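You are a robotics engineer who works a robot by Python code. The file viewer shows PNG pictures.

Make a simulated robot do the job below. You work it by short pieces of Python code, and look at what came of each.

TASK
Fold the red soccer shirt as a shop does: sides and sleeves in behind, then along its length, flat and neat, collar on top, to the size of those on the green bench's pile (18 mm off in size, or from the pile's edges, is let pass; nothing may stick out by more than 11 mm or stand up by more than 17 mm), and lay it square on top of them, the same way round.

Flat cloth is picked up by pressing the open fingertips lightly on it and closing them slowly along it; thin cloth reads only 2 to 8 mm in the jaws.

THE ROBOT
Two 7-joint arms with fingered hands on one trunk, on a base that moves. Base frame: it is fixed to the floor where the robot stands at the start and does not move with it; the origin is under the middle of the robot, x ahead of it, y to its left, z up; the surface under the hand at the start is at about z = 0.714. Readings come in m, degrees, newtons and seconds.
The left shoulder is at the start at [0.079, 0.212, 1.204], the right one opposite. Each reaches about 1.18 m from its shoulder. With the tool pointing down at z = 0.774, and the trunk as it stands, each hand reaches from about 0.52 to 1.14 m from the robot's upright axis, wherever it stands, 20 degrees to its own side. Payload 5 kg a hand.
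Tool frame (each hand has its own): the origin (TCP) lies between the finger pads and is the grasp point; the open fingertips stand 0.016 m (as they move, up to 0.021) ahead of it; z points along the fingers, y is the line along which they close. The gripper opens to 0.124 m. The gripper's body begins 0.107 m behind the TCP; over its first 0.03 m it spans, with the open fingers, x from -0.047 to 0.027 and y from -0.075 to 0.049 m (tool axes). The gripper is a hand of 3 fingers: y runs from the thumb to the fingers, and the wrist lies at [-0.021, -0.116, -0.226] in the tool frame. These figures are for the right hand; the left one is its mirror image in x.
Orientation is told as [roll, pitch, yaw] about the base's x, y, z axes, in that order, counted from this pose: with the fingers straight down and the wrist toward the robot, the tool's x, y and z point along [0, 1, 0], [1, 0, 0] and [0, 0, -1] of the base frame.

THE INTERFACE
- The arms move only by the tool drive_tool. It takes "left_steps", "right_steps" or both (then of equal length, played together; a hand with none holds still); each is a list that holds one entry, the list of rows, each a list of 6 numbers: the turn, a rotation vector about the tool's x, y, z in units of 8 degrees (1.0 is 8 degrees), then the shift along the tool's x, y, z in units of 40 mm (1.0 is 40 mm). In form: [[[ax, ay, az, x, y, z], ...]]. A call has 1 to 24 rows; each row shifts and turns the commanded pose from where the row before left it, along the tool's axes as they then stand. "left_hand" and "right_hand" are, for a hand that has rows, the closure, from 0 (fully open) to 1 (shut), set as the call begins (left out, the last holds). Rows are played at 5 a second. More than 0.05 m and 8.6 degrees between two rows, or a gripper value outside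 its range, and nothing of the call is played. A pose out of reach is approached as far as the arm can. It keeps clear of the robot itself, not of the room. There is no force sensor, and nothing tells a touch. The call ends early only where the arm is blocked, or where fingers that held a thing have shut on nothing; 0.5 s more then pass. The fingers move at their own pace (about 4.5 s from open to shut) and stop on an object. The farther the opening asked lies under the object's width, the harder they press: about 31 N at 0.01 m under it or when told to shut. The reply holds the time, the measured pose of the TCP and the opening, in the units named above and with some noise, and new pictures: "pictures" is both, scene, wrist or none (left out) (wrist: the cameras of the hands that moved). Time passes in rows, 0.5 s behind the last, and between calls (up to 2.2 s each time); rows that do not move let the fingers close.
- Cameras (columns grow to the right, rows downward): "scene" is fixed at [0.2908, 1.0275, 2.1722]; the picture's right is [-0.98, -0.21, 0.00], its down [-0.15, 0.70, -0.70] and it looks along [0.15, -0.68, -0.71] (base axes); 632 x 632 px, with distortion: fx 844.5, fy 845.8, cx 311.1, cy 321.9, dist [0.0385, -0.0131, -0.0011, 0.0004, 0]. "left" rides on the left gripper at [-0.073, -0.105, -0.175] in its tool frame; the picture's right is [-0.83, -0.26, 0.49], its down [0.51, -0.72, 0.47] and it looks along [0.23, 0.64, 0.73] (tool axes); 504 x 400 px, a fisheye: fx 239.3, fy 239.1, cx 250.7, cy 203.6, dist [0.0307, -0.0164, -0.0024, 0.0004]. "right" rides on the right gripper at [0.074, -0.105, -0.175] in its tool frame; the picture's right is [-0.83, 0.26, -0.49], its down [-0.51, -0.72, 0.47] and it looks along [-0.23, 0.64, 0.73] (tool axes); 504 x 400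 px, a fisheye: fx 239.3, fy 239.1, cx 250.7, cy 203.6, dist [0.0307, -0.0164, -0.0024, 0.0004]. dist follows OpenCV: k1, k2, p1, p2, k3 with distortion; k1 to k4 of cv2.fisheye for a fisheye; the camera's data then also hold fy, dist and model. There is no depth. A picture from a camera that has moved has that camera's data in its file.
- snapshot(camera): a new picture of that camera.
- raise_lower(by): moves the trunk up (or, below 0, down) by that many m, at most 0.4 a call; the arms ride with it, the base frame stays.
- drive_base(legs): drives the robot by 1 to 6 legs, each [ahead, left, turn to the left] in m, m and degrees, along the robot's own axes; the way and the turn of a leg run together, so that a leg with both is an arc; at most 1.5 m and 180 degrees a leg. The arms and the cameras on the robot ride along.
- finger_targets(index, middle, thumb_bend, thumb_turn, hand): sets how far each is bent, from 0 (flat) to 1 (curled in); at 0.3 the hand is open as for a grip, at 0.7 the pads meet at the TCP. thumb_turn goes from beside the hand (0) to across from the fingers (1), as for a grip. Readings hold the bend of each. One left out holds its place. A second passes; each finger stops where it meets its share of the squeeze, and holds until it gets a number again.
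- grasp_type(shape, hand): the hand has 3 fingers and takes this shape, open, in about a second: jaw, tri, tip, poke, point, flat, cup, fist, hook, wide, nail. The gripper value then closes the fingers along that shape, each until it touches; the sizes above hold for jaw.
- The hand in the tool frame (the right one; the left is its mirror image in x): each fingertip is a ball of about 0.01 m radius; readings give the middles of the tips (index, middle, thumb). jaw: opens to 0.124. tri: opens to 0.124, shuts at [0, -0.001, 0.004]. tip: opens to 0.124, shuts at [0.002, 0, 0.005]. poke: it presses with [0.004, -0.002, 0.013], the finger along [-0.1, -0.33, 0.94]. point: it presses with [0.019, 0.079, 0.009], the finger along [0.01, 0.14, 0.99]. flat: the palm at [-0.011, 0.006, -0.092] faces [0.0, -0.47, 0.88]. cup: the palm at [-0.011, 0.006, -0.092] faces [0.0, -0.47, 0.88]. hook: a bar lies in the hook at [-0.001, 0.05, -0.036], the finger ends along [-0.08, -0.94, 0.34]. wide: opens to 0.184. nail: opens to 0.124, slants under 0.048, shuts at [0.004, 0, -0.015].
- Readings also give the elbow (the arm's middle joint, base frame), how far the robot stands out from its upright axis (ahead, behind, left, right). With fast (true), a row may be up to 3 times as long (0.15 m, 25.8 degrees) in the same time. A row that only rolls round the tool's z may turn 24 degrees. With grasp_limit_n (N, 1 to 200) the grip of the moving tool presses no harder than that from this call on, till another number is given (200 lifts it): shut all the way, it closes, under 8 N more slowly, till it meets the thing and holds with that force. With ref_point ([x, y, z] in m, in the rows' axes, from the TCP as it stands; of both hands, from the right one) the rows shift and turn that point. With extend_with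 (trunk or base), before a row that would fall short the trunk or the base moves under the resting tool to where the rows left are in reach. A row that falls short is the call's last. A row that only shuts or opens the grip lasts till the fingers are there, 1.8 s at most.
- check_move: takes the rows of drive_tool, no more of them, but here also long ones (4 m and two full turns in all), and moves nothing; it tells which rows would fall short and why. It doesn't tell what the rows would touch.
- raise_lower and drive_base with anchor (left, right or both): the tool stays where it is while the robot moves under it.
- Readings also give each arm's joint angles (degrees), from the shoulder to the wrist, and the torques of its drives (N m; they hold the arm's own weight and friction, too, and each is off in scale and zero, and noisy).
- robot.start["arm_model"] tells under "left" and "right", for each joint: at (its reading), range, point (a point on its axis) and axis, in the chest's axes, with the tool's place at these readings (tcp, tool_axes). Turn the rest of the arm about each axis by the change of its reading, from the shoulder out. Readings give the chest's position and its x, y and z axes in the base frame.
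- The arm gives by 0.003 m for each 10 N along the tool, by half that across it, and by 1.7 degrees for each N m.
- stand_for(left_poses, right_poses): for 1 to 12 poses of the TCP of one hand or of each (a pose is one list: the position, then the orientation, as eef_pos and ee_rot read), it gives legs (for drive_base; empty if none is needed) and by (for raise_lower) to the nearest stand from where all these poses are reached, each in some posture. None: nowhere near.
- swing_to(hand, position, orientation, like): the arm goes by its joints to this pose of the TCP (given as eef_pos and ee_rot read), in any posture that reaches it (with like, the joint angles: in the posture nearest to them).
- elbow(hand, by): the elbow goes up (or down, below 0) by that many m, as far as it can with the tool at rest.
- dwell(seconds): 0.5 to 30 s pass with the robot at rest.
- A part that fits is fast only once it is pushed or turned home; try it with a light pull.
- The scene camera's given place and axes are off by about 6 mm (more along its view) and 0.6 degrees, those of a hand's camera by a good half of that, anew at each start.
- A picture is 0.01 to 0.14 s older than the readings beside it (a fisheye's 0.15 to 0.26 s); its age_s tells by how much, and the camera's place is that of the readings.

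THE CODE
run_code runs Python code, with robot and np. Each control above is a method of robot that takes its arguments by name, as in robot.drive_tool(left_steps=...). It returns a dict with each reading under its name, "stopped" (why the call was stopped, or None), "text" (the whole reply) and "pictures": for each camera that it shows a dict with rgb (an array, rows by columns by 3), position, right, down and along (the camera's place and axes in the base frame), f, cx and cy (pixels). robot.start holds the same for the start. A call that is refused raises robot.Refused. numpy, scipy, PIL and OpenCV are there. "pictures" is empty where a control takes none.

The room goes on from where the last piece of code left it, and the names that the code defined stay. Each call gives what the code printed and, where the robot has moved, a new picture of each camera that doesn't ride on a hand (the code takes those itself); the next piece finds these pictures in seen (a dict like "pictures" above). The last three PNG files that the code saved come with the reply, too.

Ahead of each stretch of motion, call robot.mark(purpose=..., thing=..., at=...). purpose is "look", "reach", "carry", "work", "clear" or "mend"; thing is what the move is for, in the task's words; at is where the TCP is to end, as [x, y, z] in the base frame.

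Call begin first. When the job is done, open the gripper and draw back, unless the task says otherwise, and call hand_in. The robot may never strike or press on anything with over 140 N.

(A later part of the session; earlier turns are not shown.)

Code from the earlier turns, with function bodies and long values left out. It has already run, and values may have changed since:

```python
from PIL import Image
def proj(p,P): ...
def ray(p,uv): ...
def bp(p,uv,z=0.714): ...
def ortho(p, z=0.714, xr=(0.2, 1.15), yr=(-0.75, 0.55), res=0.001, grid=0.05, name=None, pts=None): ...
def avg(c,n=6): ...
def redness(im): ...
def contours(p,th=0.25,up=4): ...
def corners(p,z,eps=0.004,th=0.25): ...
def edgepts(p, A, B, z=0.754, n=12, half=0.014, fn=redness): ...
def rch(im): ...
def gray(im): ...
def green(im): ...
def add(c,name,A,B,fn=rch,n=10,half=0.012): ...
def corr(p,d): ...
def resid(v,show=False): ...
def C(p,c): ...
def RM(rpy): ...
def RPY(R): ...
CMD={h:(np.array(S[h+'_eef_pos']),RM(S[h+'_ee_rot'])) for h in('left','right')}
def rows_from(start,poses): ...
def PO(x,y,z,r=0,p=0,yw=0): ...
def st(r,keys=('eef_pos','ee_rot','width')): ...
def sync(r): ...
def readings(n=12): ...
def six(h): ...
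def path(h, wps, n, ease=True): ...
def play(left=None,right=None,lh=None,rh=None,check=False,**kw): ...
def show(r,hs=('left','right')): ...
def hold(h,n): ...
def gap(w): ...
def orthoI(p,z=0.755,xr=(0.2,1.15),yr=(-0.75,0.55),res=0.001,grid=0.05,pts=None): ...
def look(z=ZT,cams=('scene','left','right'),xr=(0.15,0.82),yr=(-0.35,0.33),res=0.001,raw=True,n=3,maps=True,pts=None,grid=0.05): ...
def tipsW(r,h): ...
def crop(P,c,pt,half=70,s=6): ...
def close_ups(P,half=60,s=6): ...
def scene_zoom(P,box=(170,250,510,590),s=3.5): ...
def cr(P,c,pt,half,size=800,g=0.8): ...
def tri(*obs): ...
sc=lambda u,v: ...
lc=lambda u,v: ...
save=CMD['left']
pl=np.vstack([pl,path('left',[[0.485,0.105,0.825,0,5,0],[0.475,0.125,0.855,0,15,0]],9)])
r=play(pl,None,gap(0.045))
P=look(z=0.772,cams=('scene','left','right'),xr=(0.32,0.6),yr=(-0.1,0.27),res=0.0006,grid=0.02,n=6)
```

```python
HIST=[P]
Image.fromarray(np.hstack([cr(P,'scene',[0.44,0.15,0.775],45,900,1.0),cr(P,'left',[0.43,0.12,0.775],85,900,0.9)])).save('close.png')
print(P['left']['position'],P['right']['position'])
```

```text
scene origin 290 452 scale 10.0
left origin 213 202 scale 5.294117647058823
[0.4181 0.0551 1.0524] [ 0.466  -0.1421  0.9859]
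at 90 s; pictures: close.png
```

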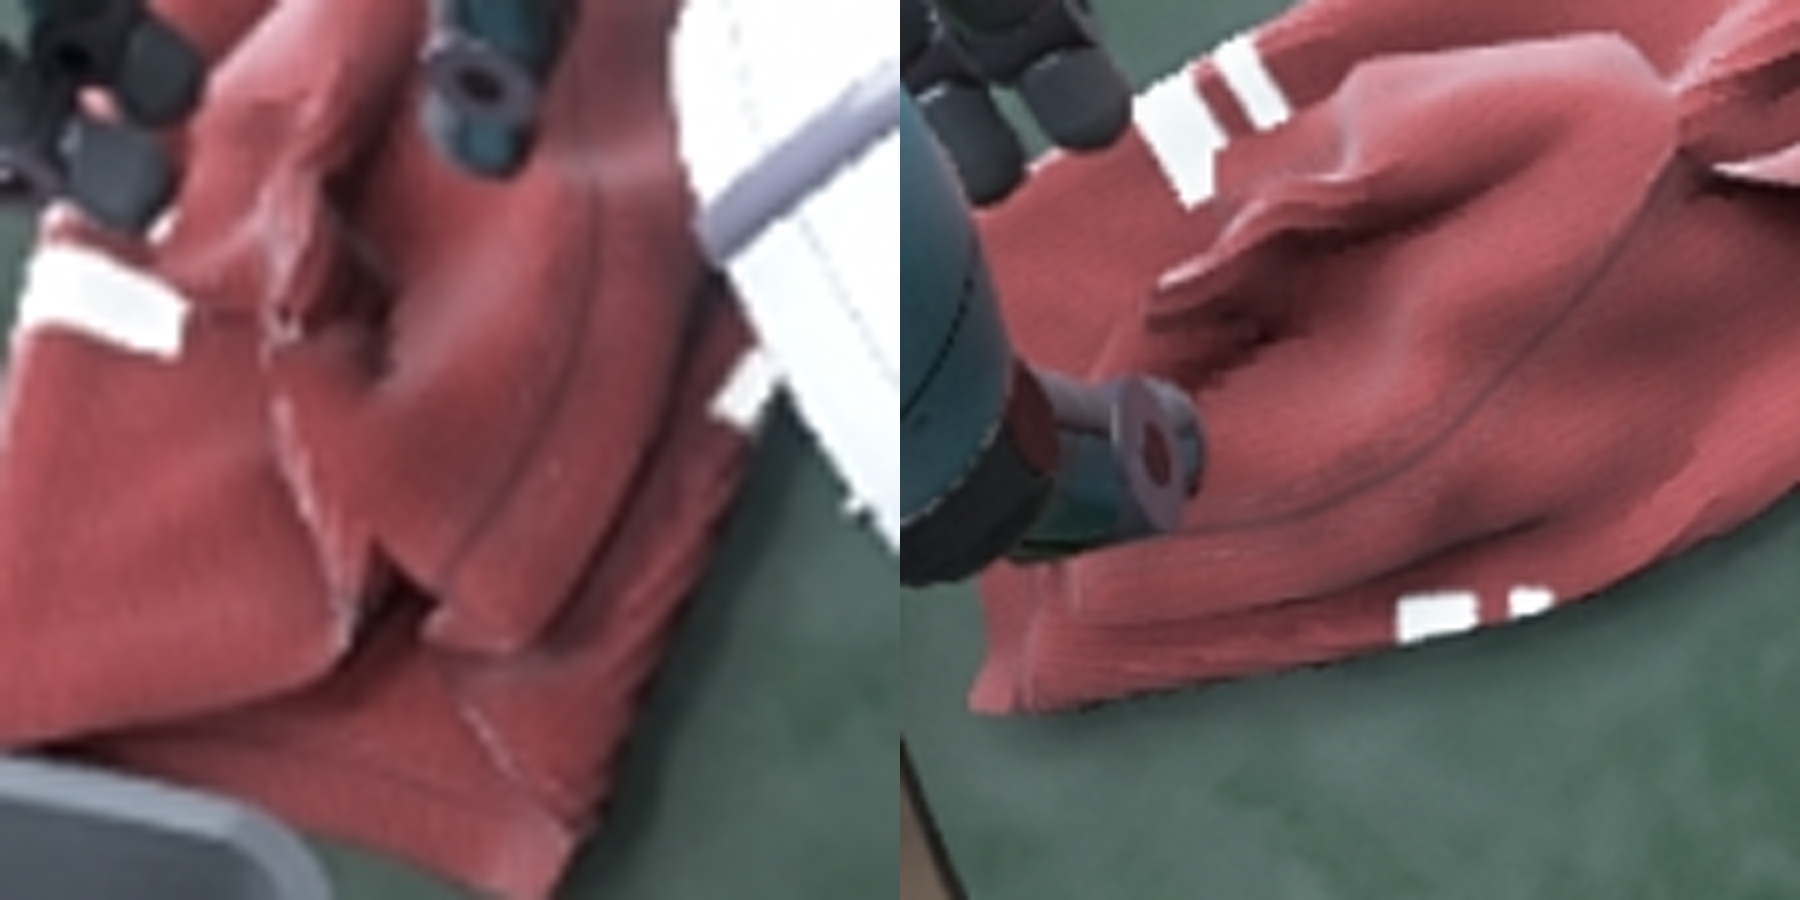

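```python
def cp(c,o,s,u,v,PP=None): return ((PP or P)[c],np.array([o[0]+(u+0.5)/s-0.5,o[1]+(v+0.5)/s-0.5]))
sc=lambda u,v:cp('scene',(290,452),10,u,v); lc=lambda u,v:cp('left',(213,202),5.294,u-900,v)
for nm,a,b in[('roll end',(515,650),(1075,612)),('tuft',(285,325),(1155,300)),('neck',(545,895),(975,710)),('stripe near',(715,412),(1400,598)),('stripe far',(180,355),(1188,207)),('seam/ridge',(592,180),(1545,325)),('foldB',(450,690),(1040,610)),('tuft2',(300,175),(1345,180))]:
    print(nm,tri(sc(*a),lc(*b)))
```

```text
roll end (array([0.421 , 0.1936, 0.7824]), [0.3, 0.5])
tuft (array([0.4761, 0.1412, 0.7947]), [0.4, 0.7])
neck (array([0.4069, 0.236 , 0.7715]), [0.3, 0.4])
stripe near (array([0.3947, 0.126 , 0.7683]), [0.3, 0.6])
stripe far (array([0.4989, 0.1336, 0.7661]), [0.6, 0.9])
seam/ridge (array([0.4322, 0.0713, 0.7572]), [2.1, 3.5])
foldB (array([0.428 , 0.2032, 0.7805]), [1.5, 2.2])
tuft2 (array([0.4834, 0.095 , 0.7765]), [0.7, 1.1])
at 90 s; pictures: none, as the robot has not moved
```

```python
robot.mark(purpose='mend',thing='red soccer shirt, take the near side below the armpit',at=[0.42,-0.02,0.783])
pl=path('left',[[0.44,0.04,0.842,0,3,-10],[0.421,-0.018,0.815,0,-4,-18],[0.420,-0.022,0.782,0,-5,-20]],14)
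play(pl,check=True)
r=play(pl,None,gap(0.038)); show(r,['left']); print(tipsW(r,'left'))
P=look(z=0.772,cams=('scene','left','right'),xr=(0.32,0.56),yr=(-0.14,0.12),res=0.0005,grid=0.02,pts=tipsW(r,'left')); HIST.append(P)
```

```text
left_steps max step 0.02 3.1
['every row is in reach']
t 93.6 None
left cmd [ 0.42  -0.022  0.782] [  0.  -5. -20.] | is [0.4203, -0.0218, 0.7833] [0.2, -4.9, -20.2] w 0.0378
   tips [[-0.0084, 0.0275, 0.0044], [0.015, 0.0288, 0.005], [-0.0001, -0.0307, 0.0036]] bend [0.58, 0.58, 0.58, 1.0]
   q [42.0, 22.5, -45.9, 108.7, 10.8, -70.5, 32.0] tau [20.18, 3.54, 11.15, 11.16, -0.52, 1.37, 0.37] elb [0.018, 0.371, 0.9021]
[[ 0.4435 -0.0393  0.7812]
 [ 0.4528 -0.0178  0.7808]
 [ 0.3919 -0.0114  0.7771]]
at 94 s; pictures: scene, maps.png, hands.png
```

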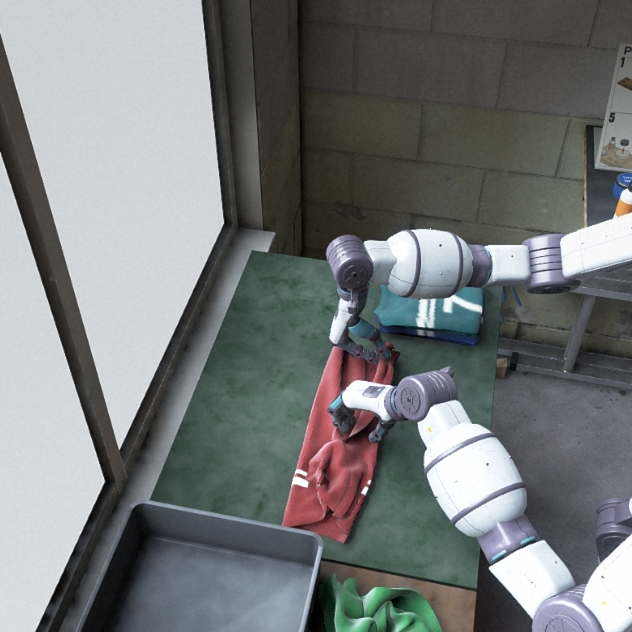

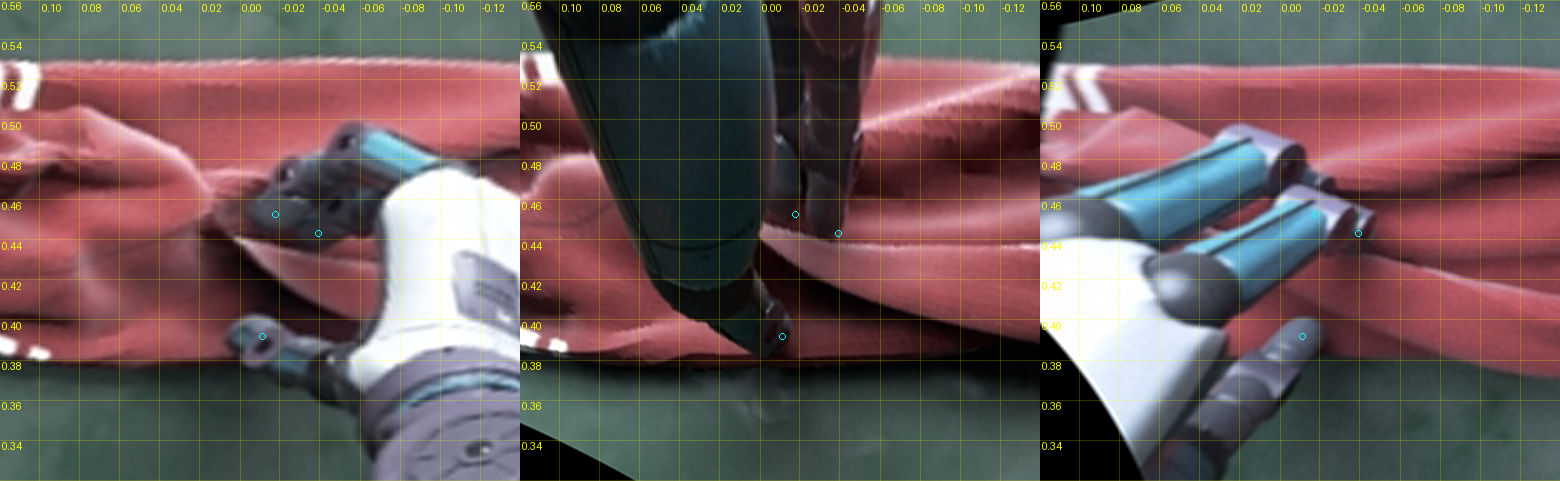

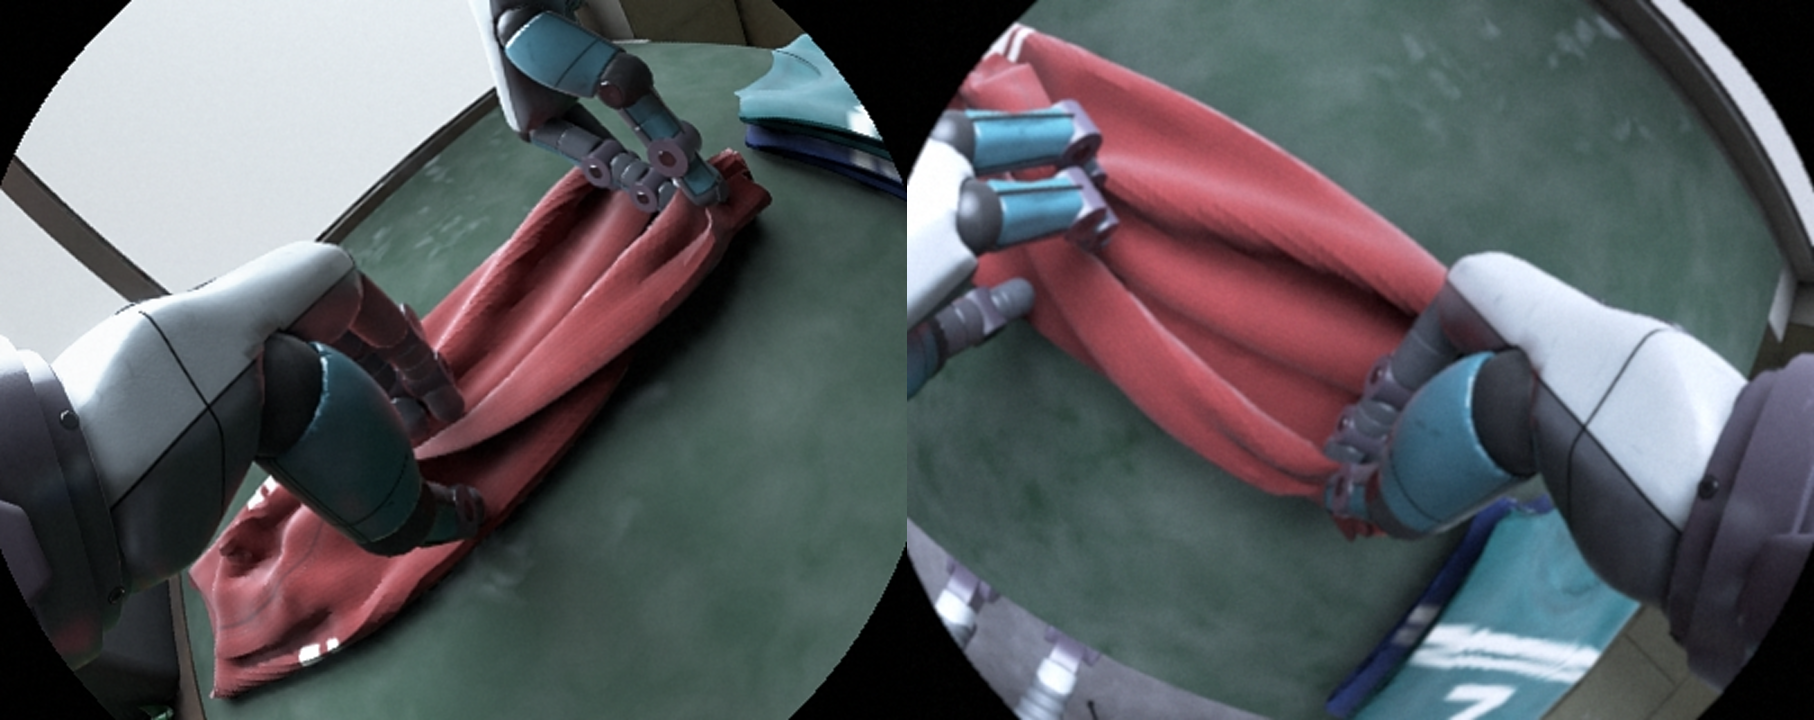

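```python
r=play(path('left',[[0.423,-0.023,0.7805,0,-5,-20]],9),None,1.0); show(r,['left'])
robot.mark(purpose='mend',thing='red soccer shirt, open the near side out again',at=[0.30,0.0,0.785])
pl=path('left',[[0.41,-0.02,0.797,0,-5,-20],[0.385,-0.012,0.808,0,-5,-20]],7)
pr=path('right',[[0.385,-0.215,0.797,0,25,0]],7)
play(pl,pr,check=True)
r=play(pl,pr); show(r)
P=look(maps=False); HIST.append(P); scene_zoom(P,(240,320,440,560),5)
```

```text
t 97.5 None
left cmd [ 0.423  -0.023   0.7805] [  0.  -5. -20.] | is [0.4234, -0.0227, 0.7822] [0.2, -4.9, -20.2] w 0.0
   tips [[-0.0083, 0.0041, 0.0059], [0.0145, 0.0014, 0.0032], [0.0005, -0.0115, 0.004]] bend [0.69, 0.72, 0.7, 1.0]
   q [42.2, 22.3, -45.9, 108.1, 10.9, -70.2, 31.9] tau [21.18, 1.48, 10.32, 10.05, -0.44, 1.42, 0.42] elb [0.0192, 0.3689, 0.9019]
left_steps max step 0.009 0.0
right_steps max step 0.005 3.7
['every row is in reach']
t 99.4 None
left cmd [ 0.385 -0.012  0.808] [  0.  -5. -20.] | is [0.3847, -0.0119, 0.8096] [0.2, -5.0, -20.1] w 0.0
   tips [[-0.0083, 0.0041, 0.0059], [0.0145, 0.0014, 0.0032], [0.0, -0.0099, 0.0044]] bend [0.69, 0.72, 0.7, 1.0]
   q [39.8, 24.6, -45.2, 115.7, 10.6, -74.5, 33.1] tau [19.78, 4.1, 10.87, 9.75, -0.49, 1.13, 0.33] elb [0.0, 0.387, 0.9021]
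right cmd [ 0.385 -0.215  0.797] [ 0. 25.  0.] | is [0.3864, -0.2137, 0.7976] [0.0, 24.8, -0.1] w 0.0
   tips [[0.0092, 0.0006, 0.0041], [-0.0097, 0.0031, 0.0052], [0.0, -0.0161, 0.0048]] bend [0.71, 0.71, 0.68, 1.0]
   q [42.8, 33.8, -30.1, 105.8, 34.8, -96.7, 33.8] tau [27.93, 13.41, 12.66, 11.25, -0.41, 0.54, 0.08] elb [0.0101, -0.4629, 0.949]
at 100 s; pictures: scene, hands.png, zoom.png
```

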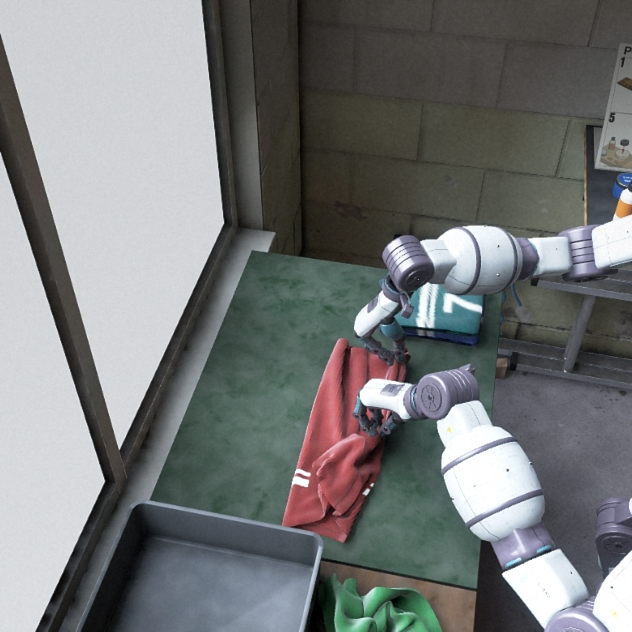

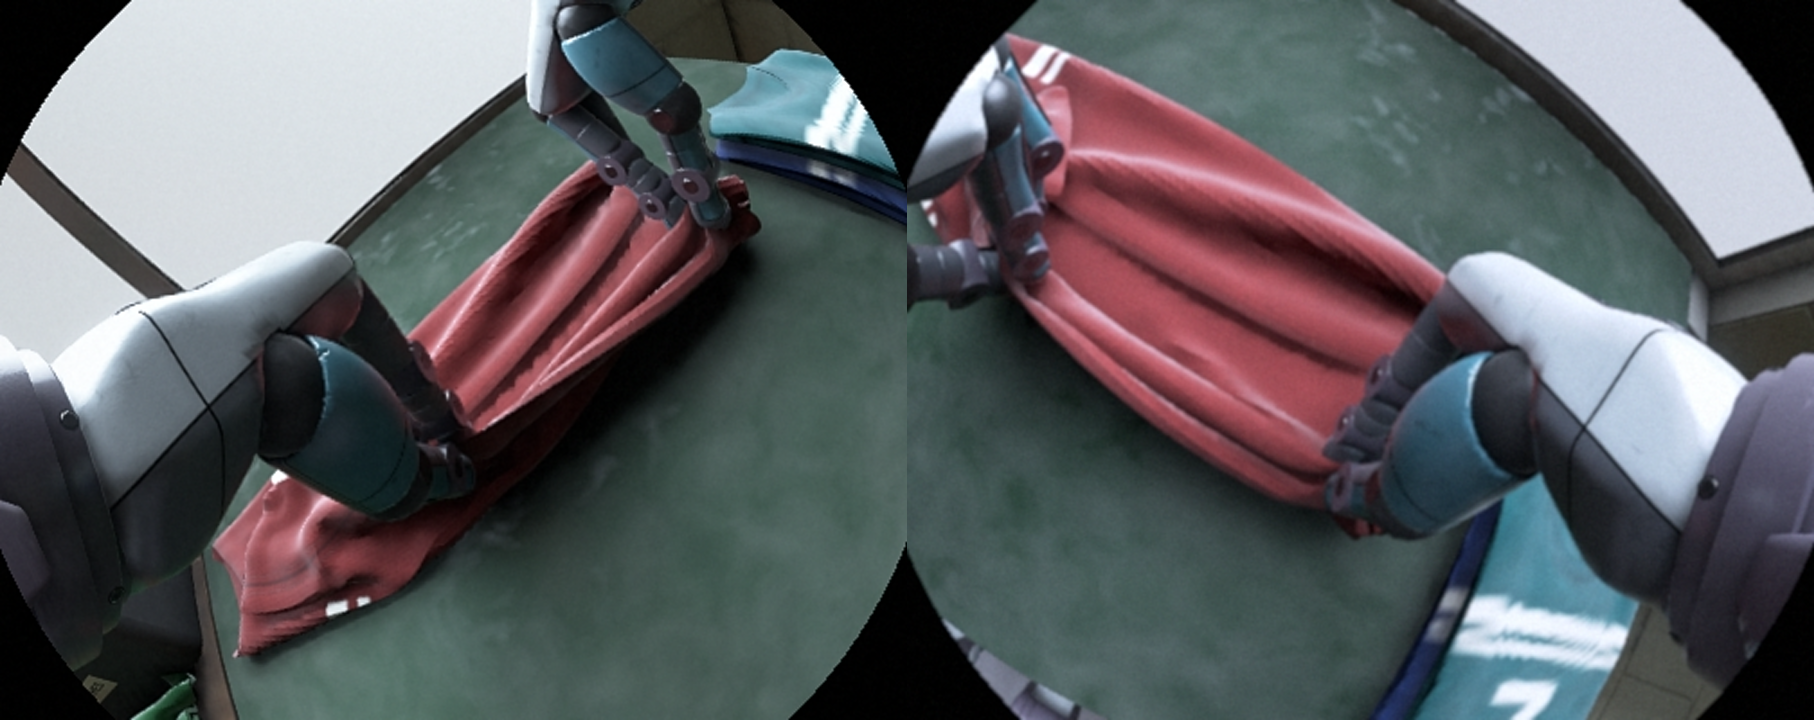

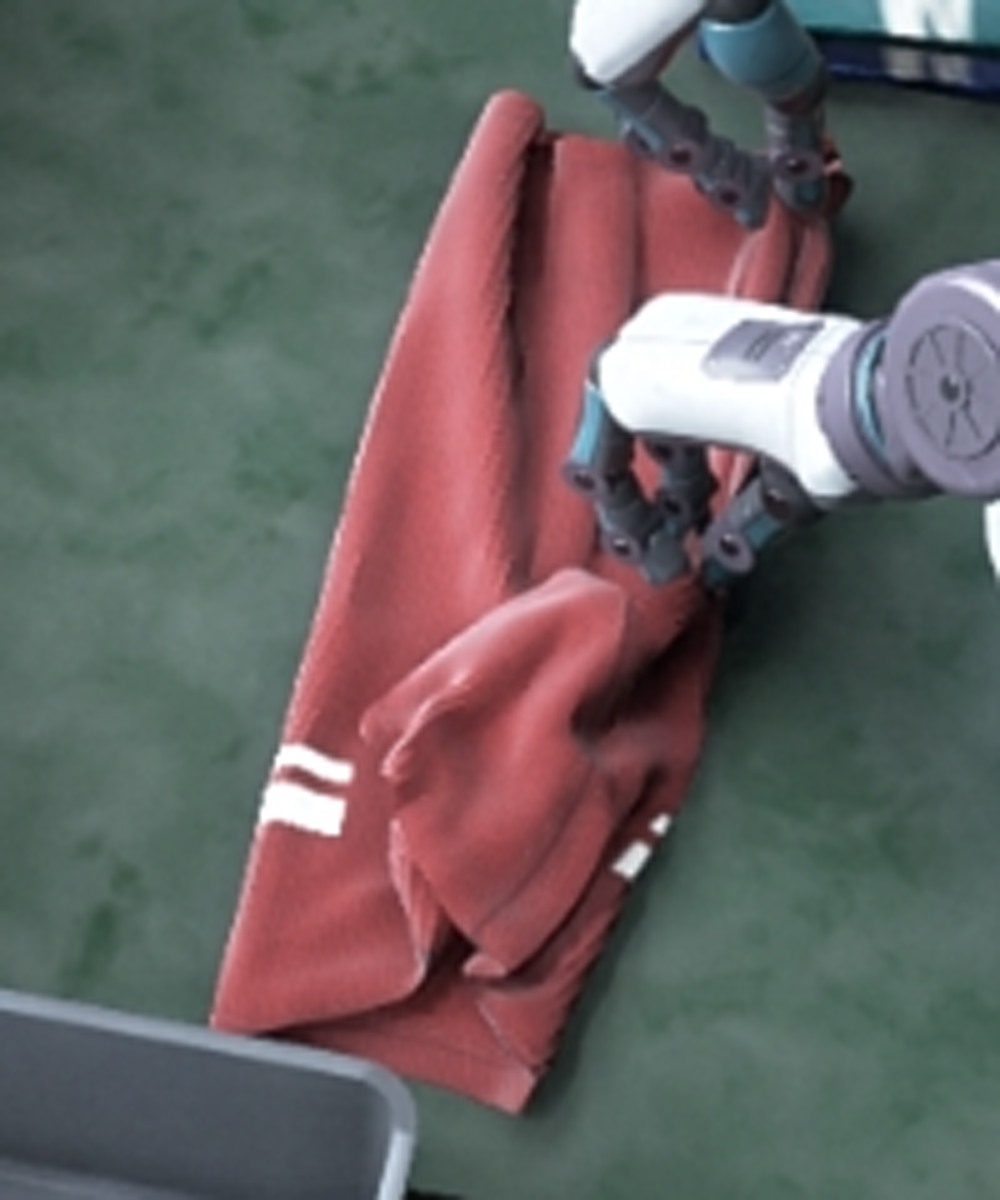

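```python
pl=path('left',[[0.35,-0.004,0.822,0,-8,-20],[0.31,0.0,0.803,0,-12,-18],[0.295,0.002,0.786,0,-14,-16]],14)
pr=path('right',[[0.362,-0.217,0.793,0,8,5],[0.343,-0.220,0.780,0,-5,8]],14)
play(pl,pr,check=True)
r=play(pl,pr); show(r)
P=look(z=0.765,xr=(0.2,0.58),yr=(-0.3,0.28),res=0.001); HIST.append(P); scene_zoom(P,(260,320,480,560),5)
```

```text
left_steps max step 0.01 1.0
right_steps max step 0.004 2.8
['every row is in reach']
t 103.0 None
left cmd [0.295 0.002 0.786] [ -0. -14. -16.] | is [0.2949, 0.0004, 0.788] [0.0, -13.9, -16.3] w 0.0
   tips [[-0.0092, 0.0054, 0.006], [0.0145, 0.0014, 0.0032], [0.0, -0.0099, 0.0044]] bend [0.68, 0.72, 0.7, 1.0]
   q [25.4, 29.0, -46.8, 126.0, -8.2, -67.1, 42.5] tau [10.61, 11.16, 9.76, 10.73, -1.25, -0.19, 0.04] elb [-0.1092, 0.421, 0.886]
right cmd [ 0.343 -0.22   0.78 ] [ 0. -5.  8.] | is [0.3436, -0.2172, 0.7804] [0.2, -4.8, 8.1] w 0.0
   tips [[0.0092, 0.0006, 0.0041], [-0.01, 0.0026, 0.0061], [0.0, -0.0161, 0.0048]] bend [0.71, 0.71, 0.68, 1.0]
   q [21.1, 42.7, -26.1, 122.5, 15.9, -64.0, 35.6] tau [16.47, 20.67, 14.48, 10.75, -2.15, 0.52, -0.16] elb [-0.1379, -0.5241, 0.9511]
at 103 s; pictures: scene, maps.png, hands.png, zoom.png
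```

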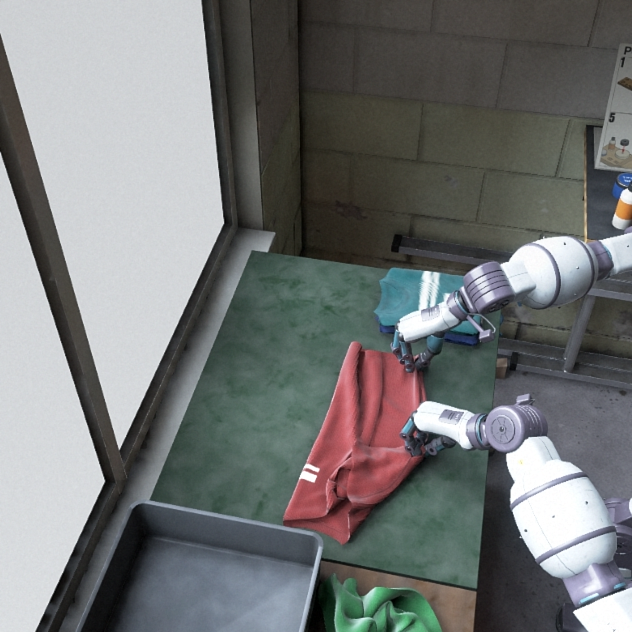

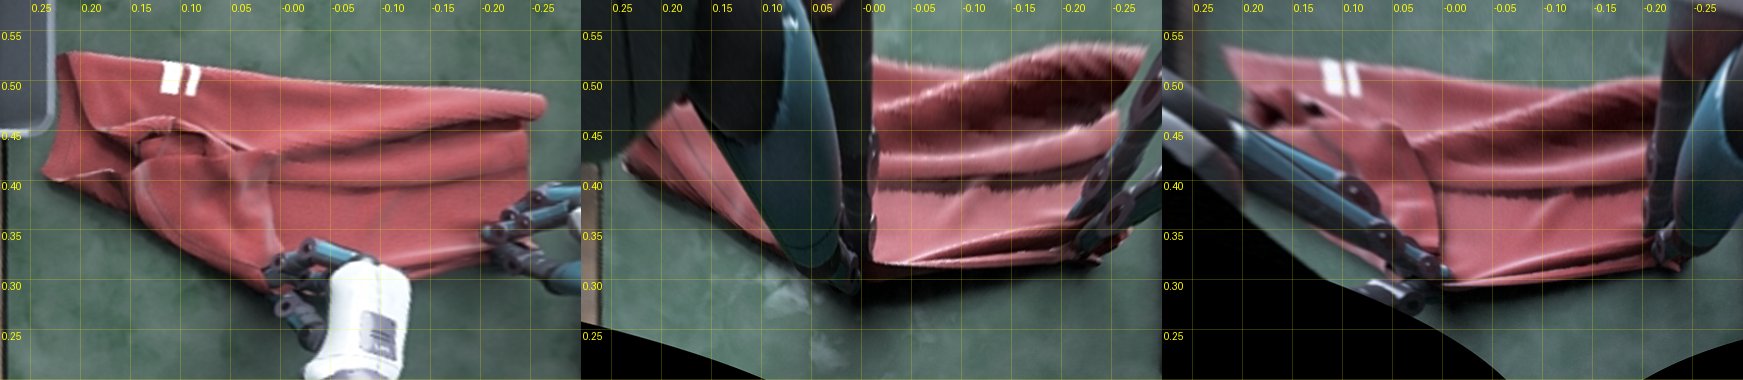

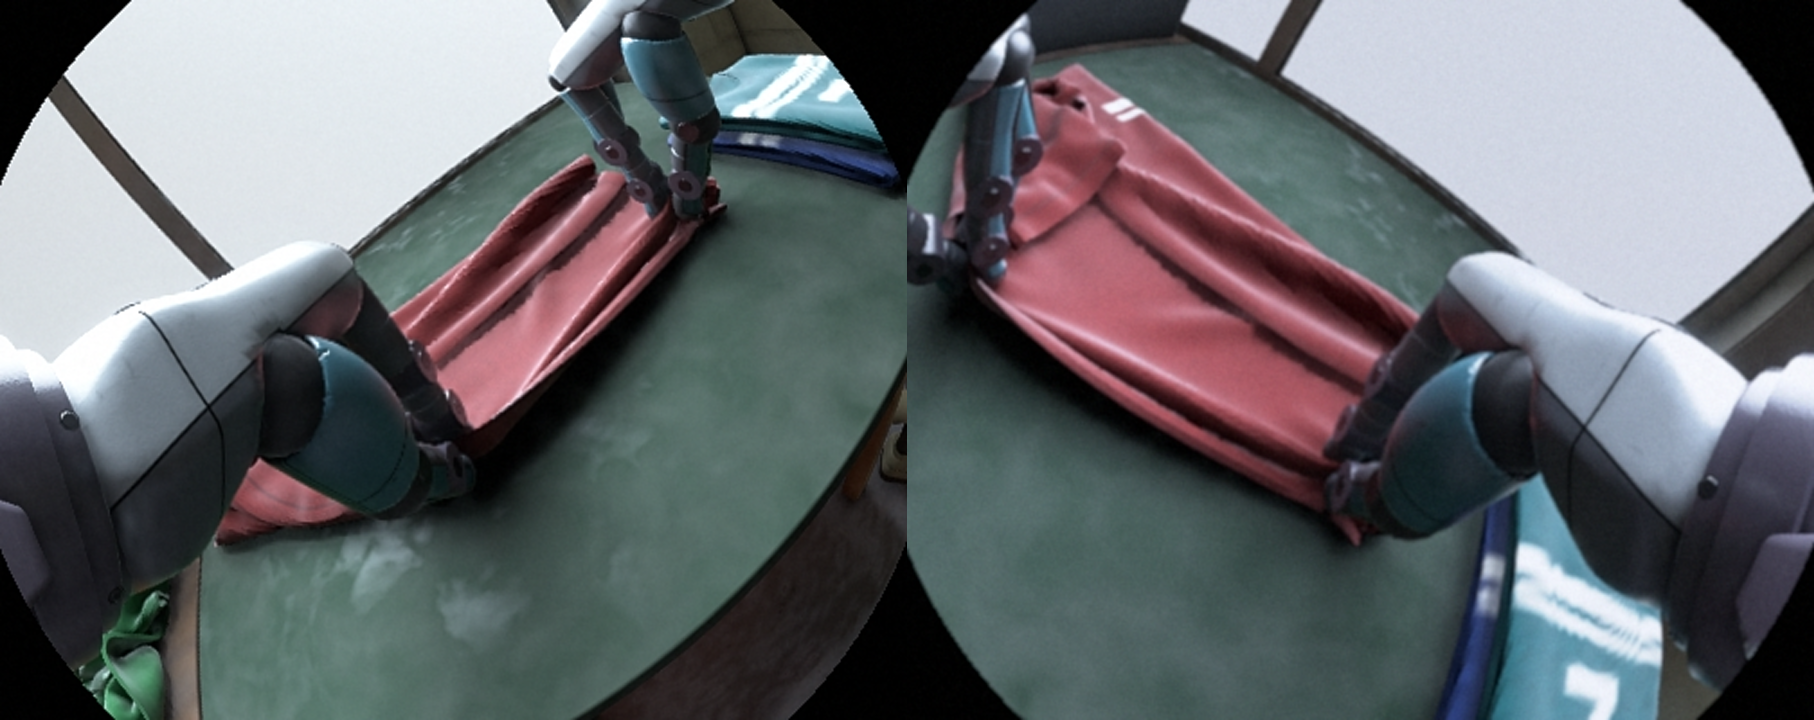

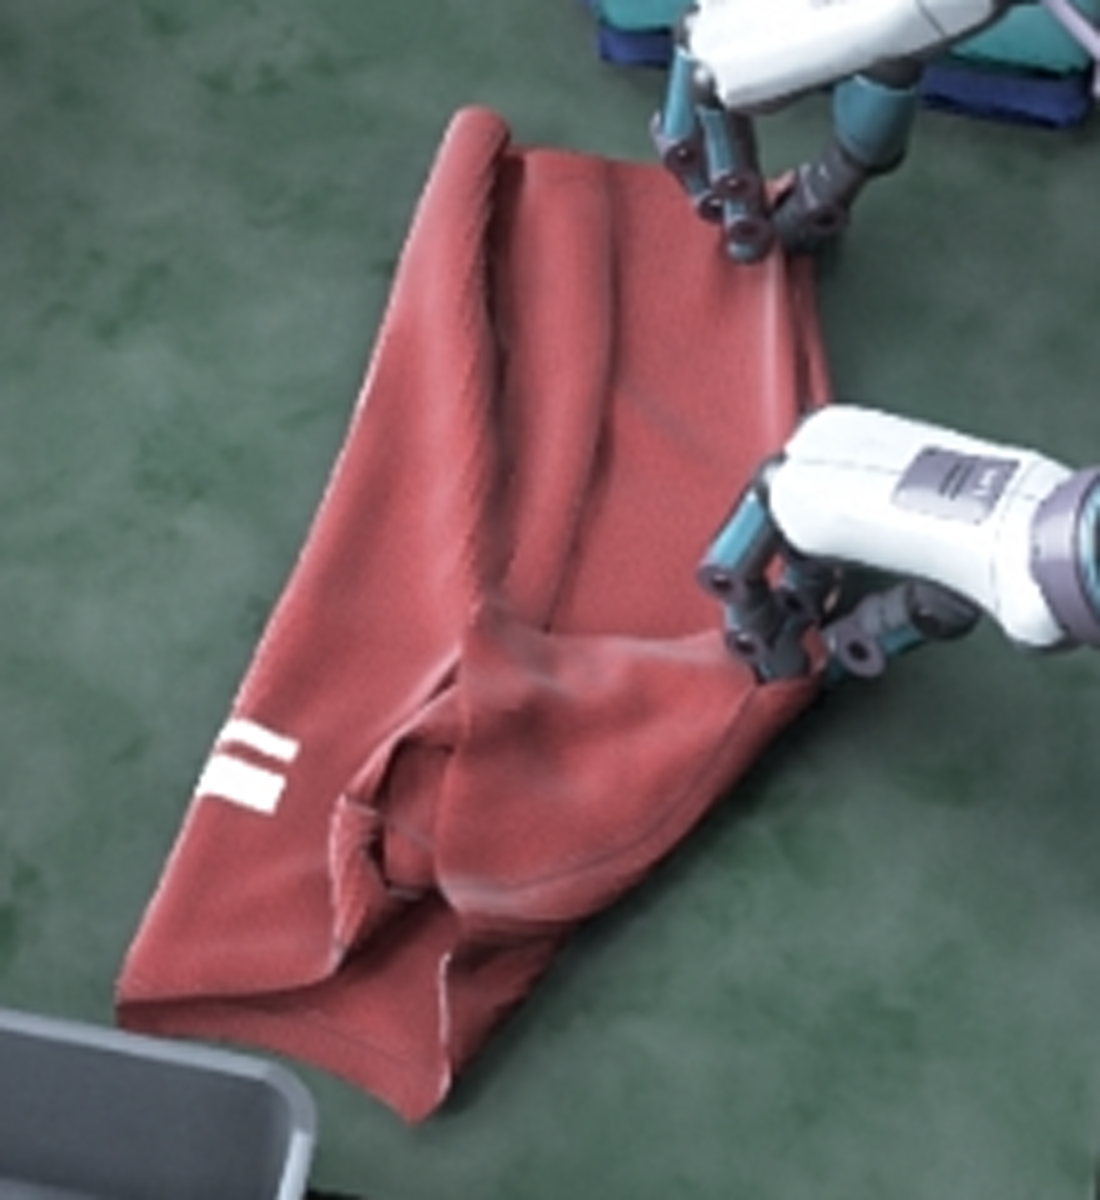

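```python
robot.mark(purpose='mend',thing='red soccer shirt, take the near sleeve',at=[0.39,0.06,0.78])
pl=path('left',[[0.292,-0.002,0.786,0,-10,-16]],6,ease=False); save=CMD['left']; CMD['left']=PO(*pl[-1]); pl=np.vstack([pl,path('left',[[0.297,0.003,0.815,0,-3,-14],[0.34,0.04,0.835,0,6,-10],[0.385,0.065,0.83,0,12,-10]],12)]); CMD['left']=save
r=play(pl,None,gap(0.045)); show(r)
P=look(z=0.77,cams=('scene','left','right'),xr=(0.25,0.55),yr=(-0.06,0.27),res=0.00055,grid=0.02,n=6); HIST.append(P)
```

```text
t 107.2 None
left cmd [0.385 0.065 0.83 ] [  0.  12. -10.] | is [0.3854, 0.0652, 0.8319] [0.1, 12.3, -10.1] w 0.0451
   tips [[-0.0077, 0.0318, 0.0055], [0.0152, 0.0321, 0.0049], [0.0002, -0.033, 0.0035]] bend [0.56, 0.56, 0.56, 1.0]
   q [43.2, 23.4, -36.2, 113.5, 21.3, -95.2, 32.7] tau [21.19, 5.0, 9.72, 10.67, -0.24, 1.07, 0.24] elb [0.0279, 0.382, 0.9121]
right cmd [ 0.343 -0.22   0.78 ] [ 0. -5.  8.] | is [0.3445, -0.2191, 0.7804] [0.0, -5.2, 8.1] w 0.0
   tips [[0.0092, 0.0006, 0.0041], [-0.01, 0.0026, 0.0061], [0.0, -0.0161, 0.0048]] bend [0.71, 0.71, 0.68, 1.0]
   q [21.0, 42.8, -25.9, 122.7, 15.6, -63.7, 35.6] tau [15.38, 17.61, 11.86, 12.87, -0.65, 1.32, 0.14] elb [-0.1392, -0.5251, 0.9502]
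at 107 s; pictures: scene, maps.png, hands.png
```

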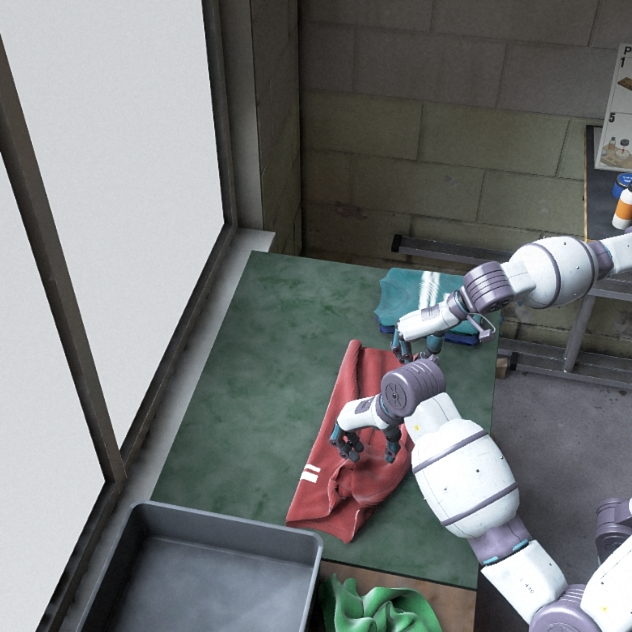

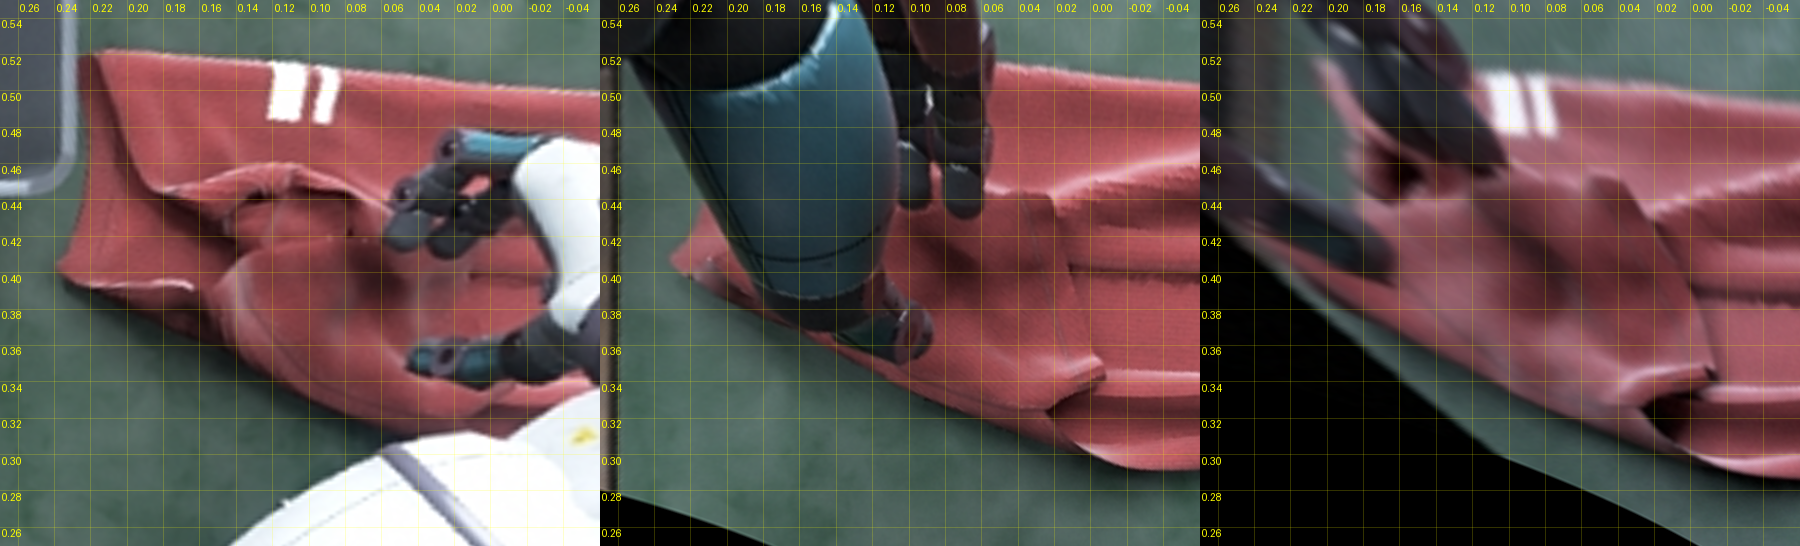

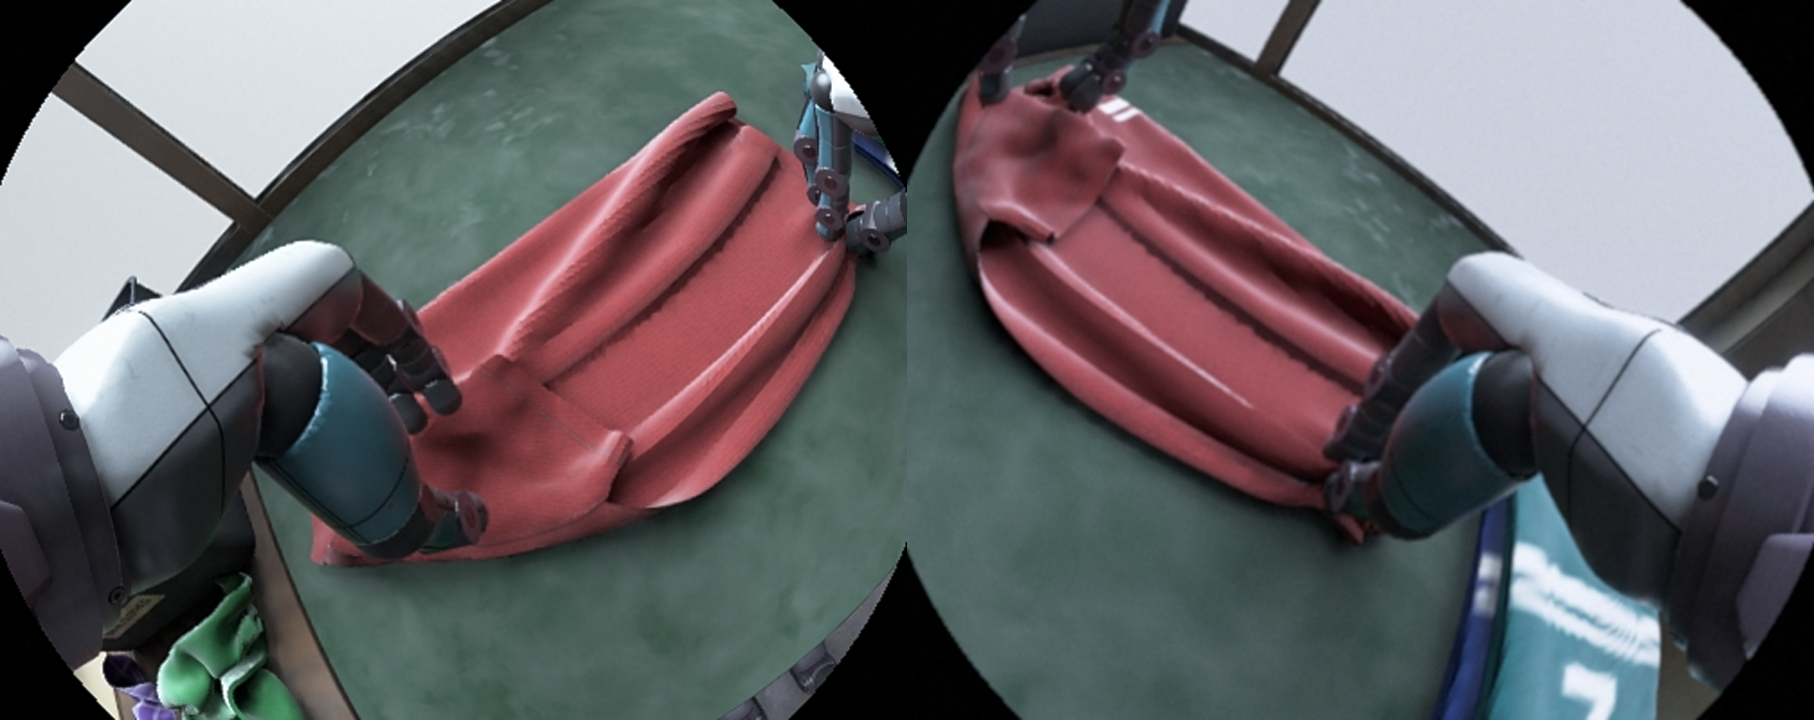

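```python
def chain(h,*segs):
    save=CMD[h]; out=[]
    for s in segs:
        Pp=path(h,s[0],s[1],*(s[2:])); out.append(Pp); CMD[h]=PO(*Pp[-1])
    CMD[h]=save; return np.vstack(out)
robot.mark(purpose='mend',thing='red soccer shirt, spread the near hem corner',at=[0.315,-0.224,0.772])
r=play(None,path('right',[[0.341,-0.221,0.772,0,-2,6]],3))
pr=path('right',[[0.313,-0.224,0.772,0,-2,4]],9,ease=False)
r=play(None,pr,None,gap(0.05)); show(r,['right'])
robot.mark(purpose='mend',thing='red soccer shirt, take the far side',at=[0.455,0.165,0.78])
pr=path('right',[[0.318,-0.223,0.80,0,0,3],[0.37,-0.22,0.825,0,3,0],[0.415,-0.216,0.818,0,3,0]],12)
pl=path('left',[[0.42,0.115,0.84,0,8,-3],[0.452,0.162,0.828,0,6,0]],12)
r=play(pl,pr,gap(0.04),gap(0.036)); show(r)
P=look(z=0.772,xr=(0.25,0.56),yr=(-0.28,0.26),res=0.0009,grid=0.02,n=6,pts=np.vstack([tipsW(r,'left'),tipsW(r,'right')])); HIST.append(P); scene_zoom(P,(260,320,480,560),5)
```

```text
t 110.4 None
right cmd [ 0.313 -0.224  0.772] [ 0. -2.  4.] | is [0.3149, -0.2231, 0.773] [-0.2, -1.9, 4.0] w 0.0326
   tips [[0.0086, 0.0236, 0.0039], [-0.015, 0.0244, 0.0047], [0.0003, -0.0231, 0.0026]] bend [0.61, 0.61, 0.6, 1.0]
   q [18.6, 42.7, -25.7, 124.8, 13.6, -68.6, 39.6] tau [13.85, 17.55, 10.29, 12.26, -0.54, 0.91, -0.05] elb [-0.1532, -0.5249, 0.9501]
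t 113.3 None
left cmd [0.452 0.162 0.828] [0. 6. 0.] | is [0.4518, 0.1623, 0.8297] [-0.1, 6.1, -0.2] w 0.0413
   tips [[-0.0079, 0.0299, 0.0048], [0.0151, 0.0302, 0.0037], [-0.0003, -0.0312, 0.0028]] bend [0.57, 0.57, 0.56, 1.0]
   q [42.0, 28.5, -29.5, 109.2, 19.8, -86.7, 34.6] tau [21.91, 11.06, 11.82, 9.53, -0.6, 1.25, 0.37] elb [0.0151, 0.424, 0.927]
right cmd [ 0.415 -0.216  0.818] [0. 3. 0.] | is [0.4169, -0.2156, 0.8187] [0.0, 3.2, 0.0] w 0.0371
   tips [[0.0076, 0.0277, 0.0052], [-0.0145, 0.0282, 0.0049], [0.0008, -0.0285, 0.0039]] bend [0.59, 0.59, 0.58, 1.0]
   q [35.7, 36.2, -27.6, 114.7, 21.2, -80.6, 36.4] tau [23.17, 13.26, 12.39, 12.48, -0.67, 1.21, 0.15] elb [-0.0392, -0.481, 0.94]
at 113 s; pictures: scene, maps.png, hands.png, zoom.png
```

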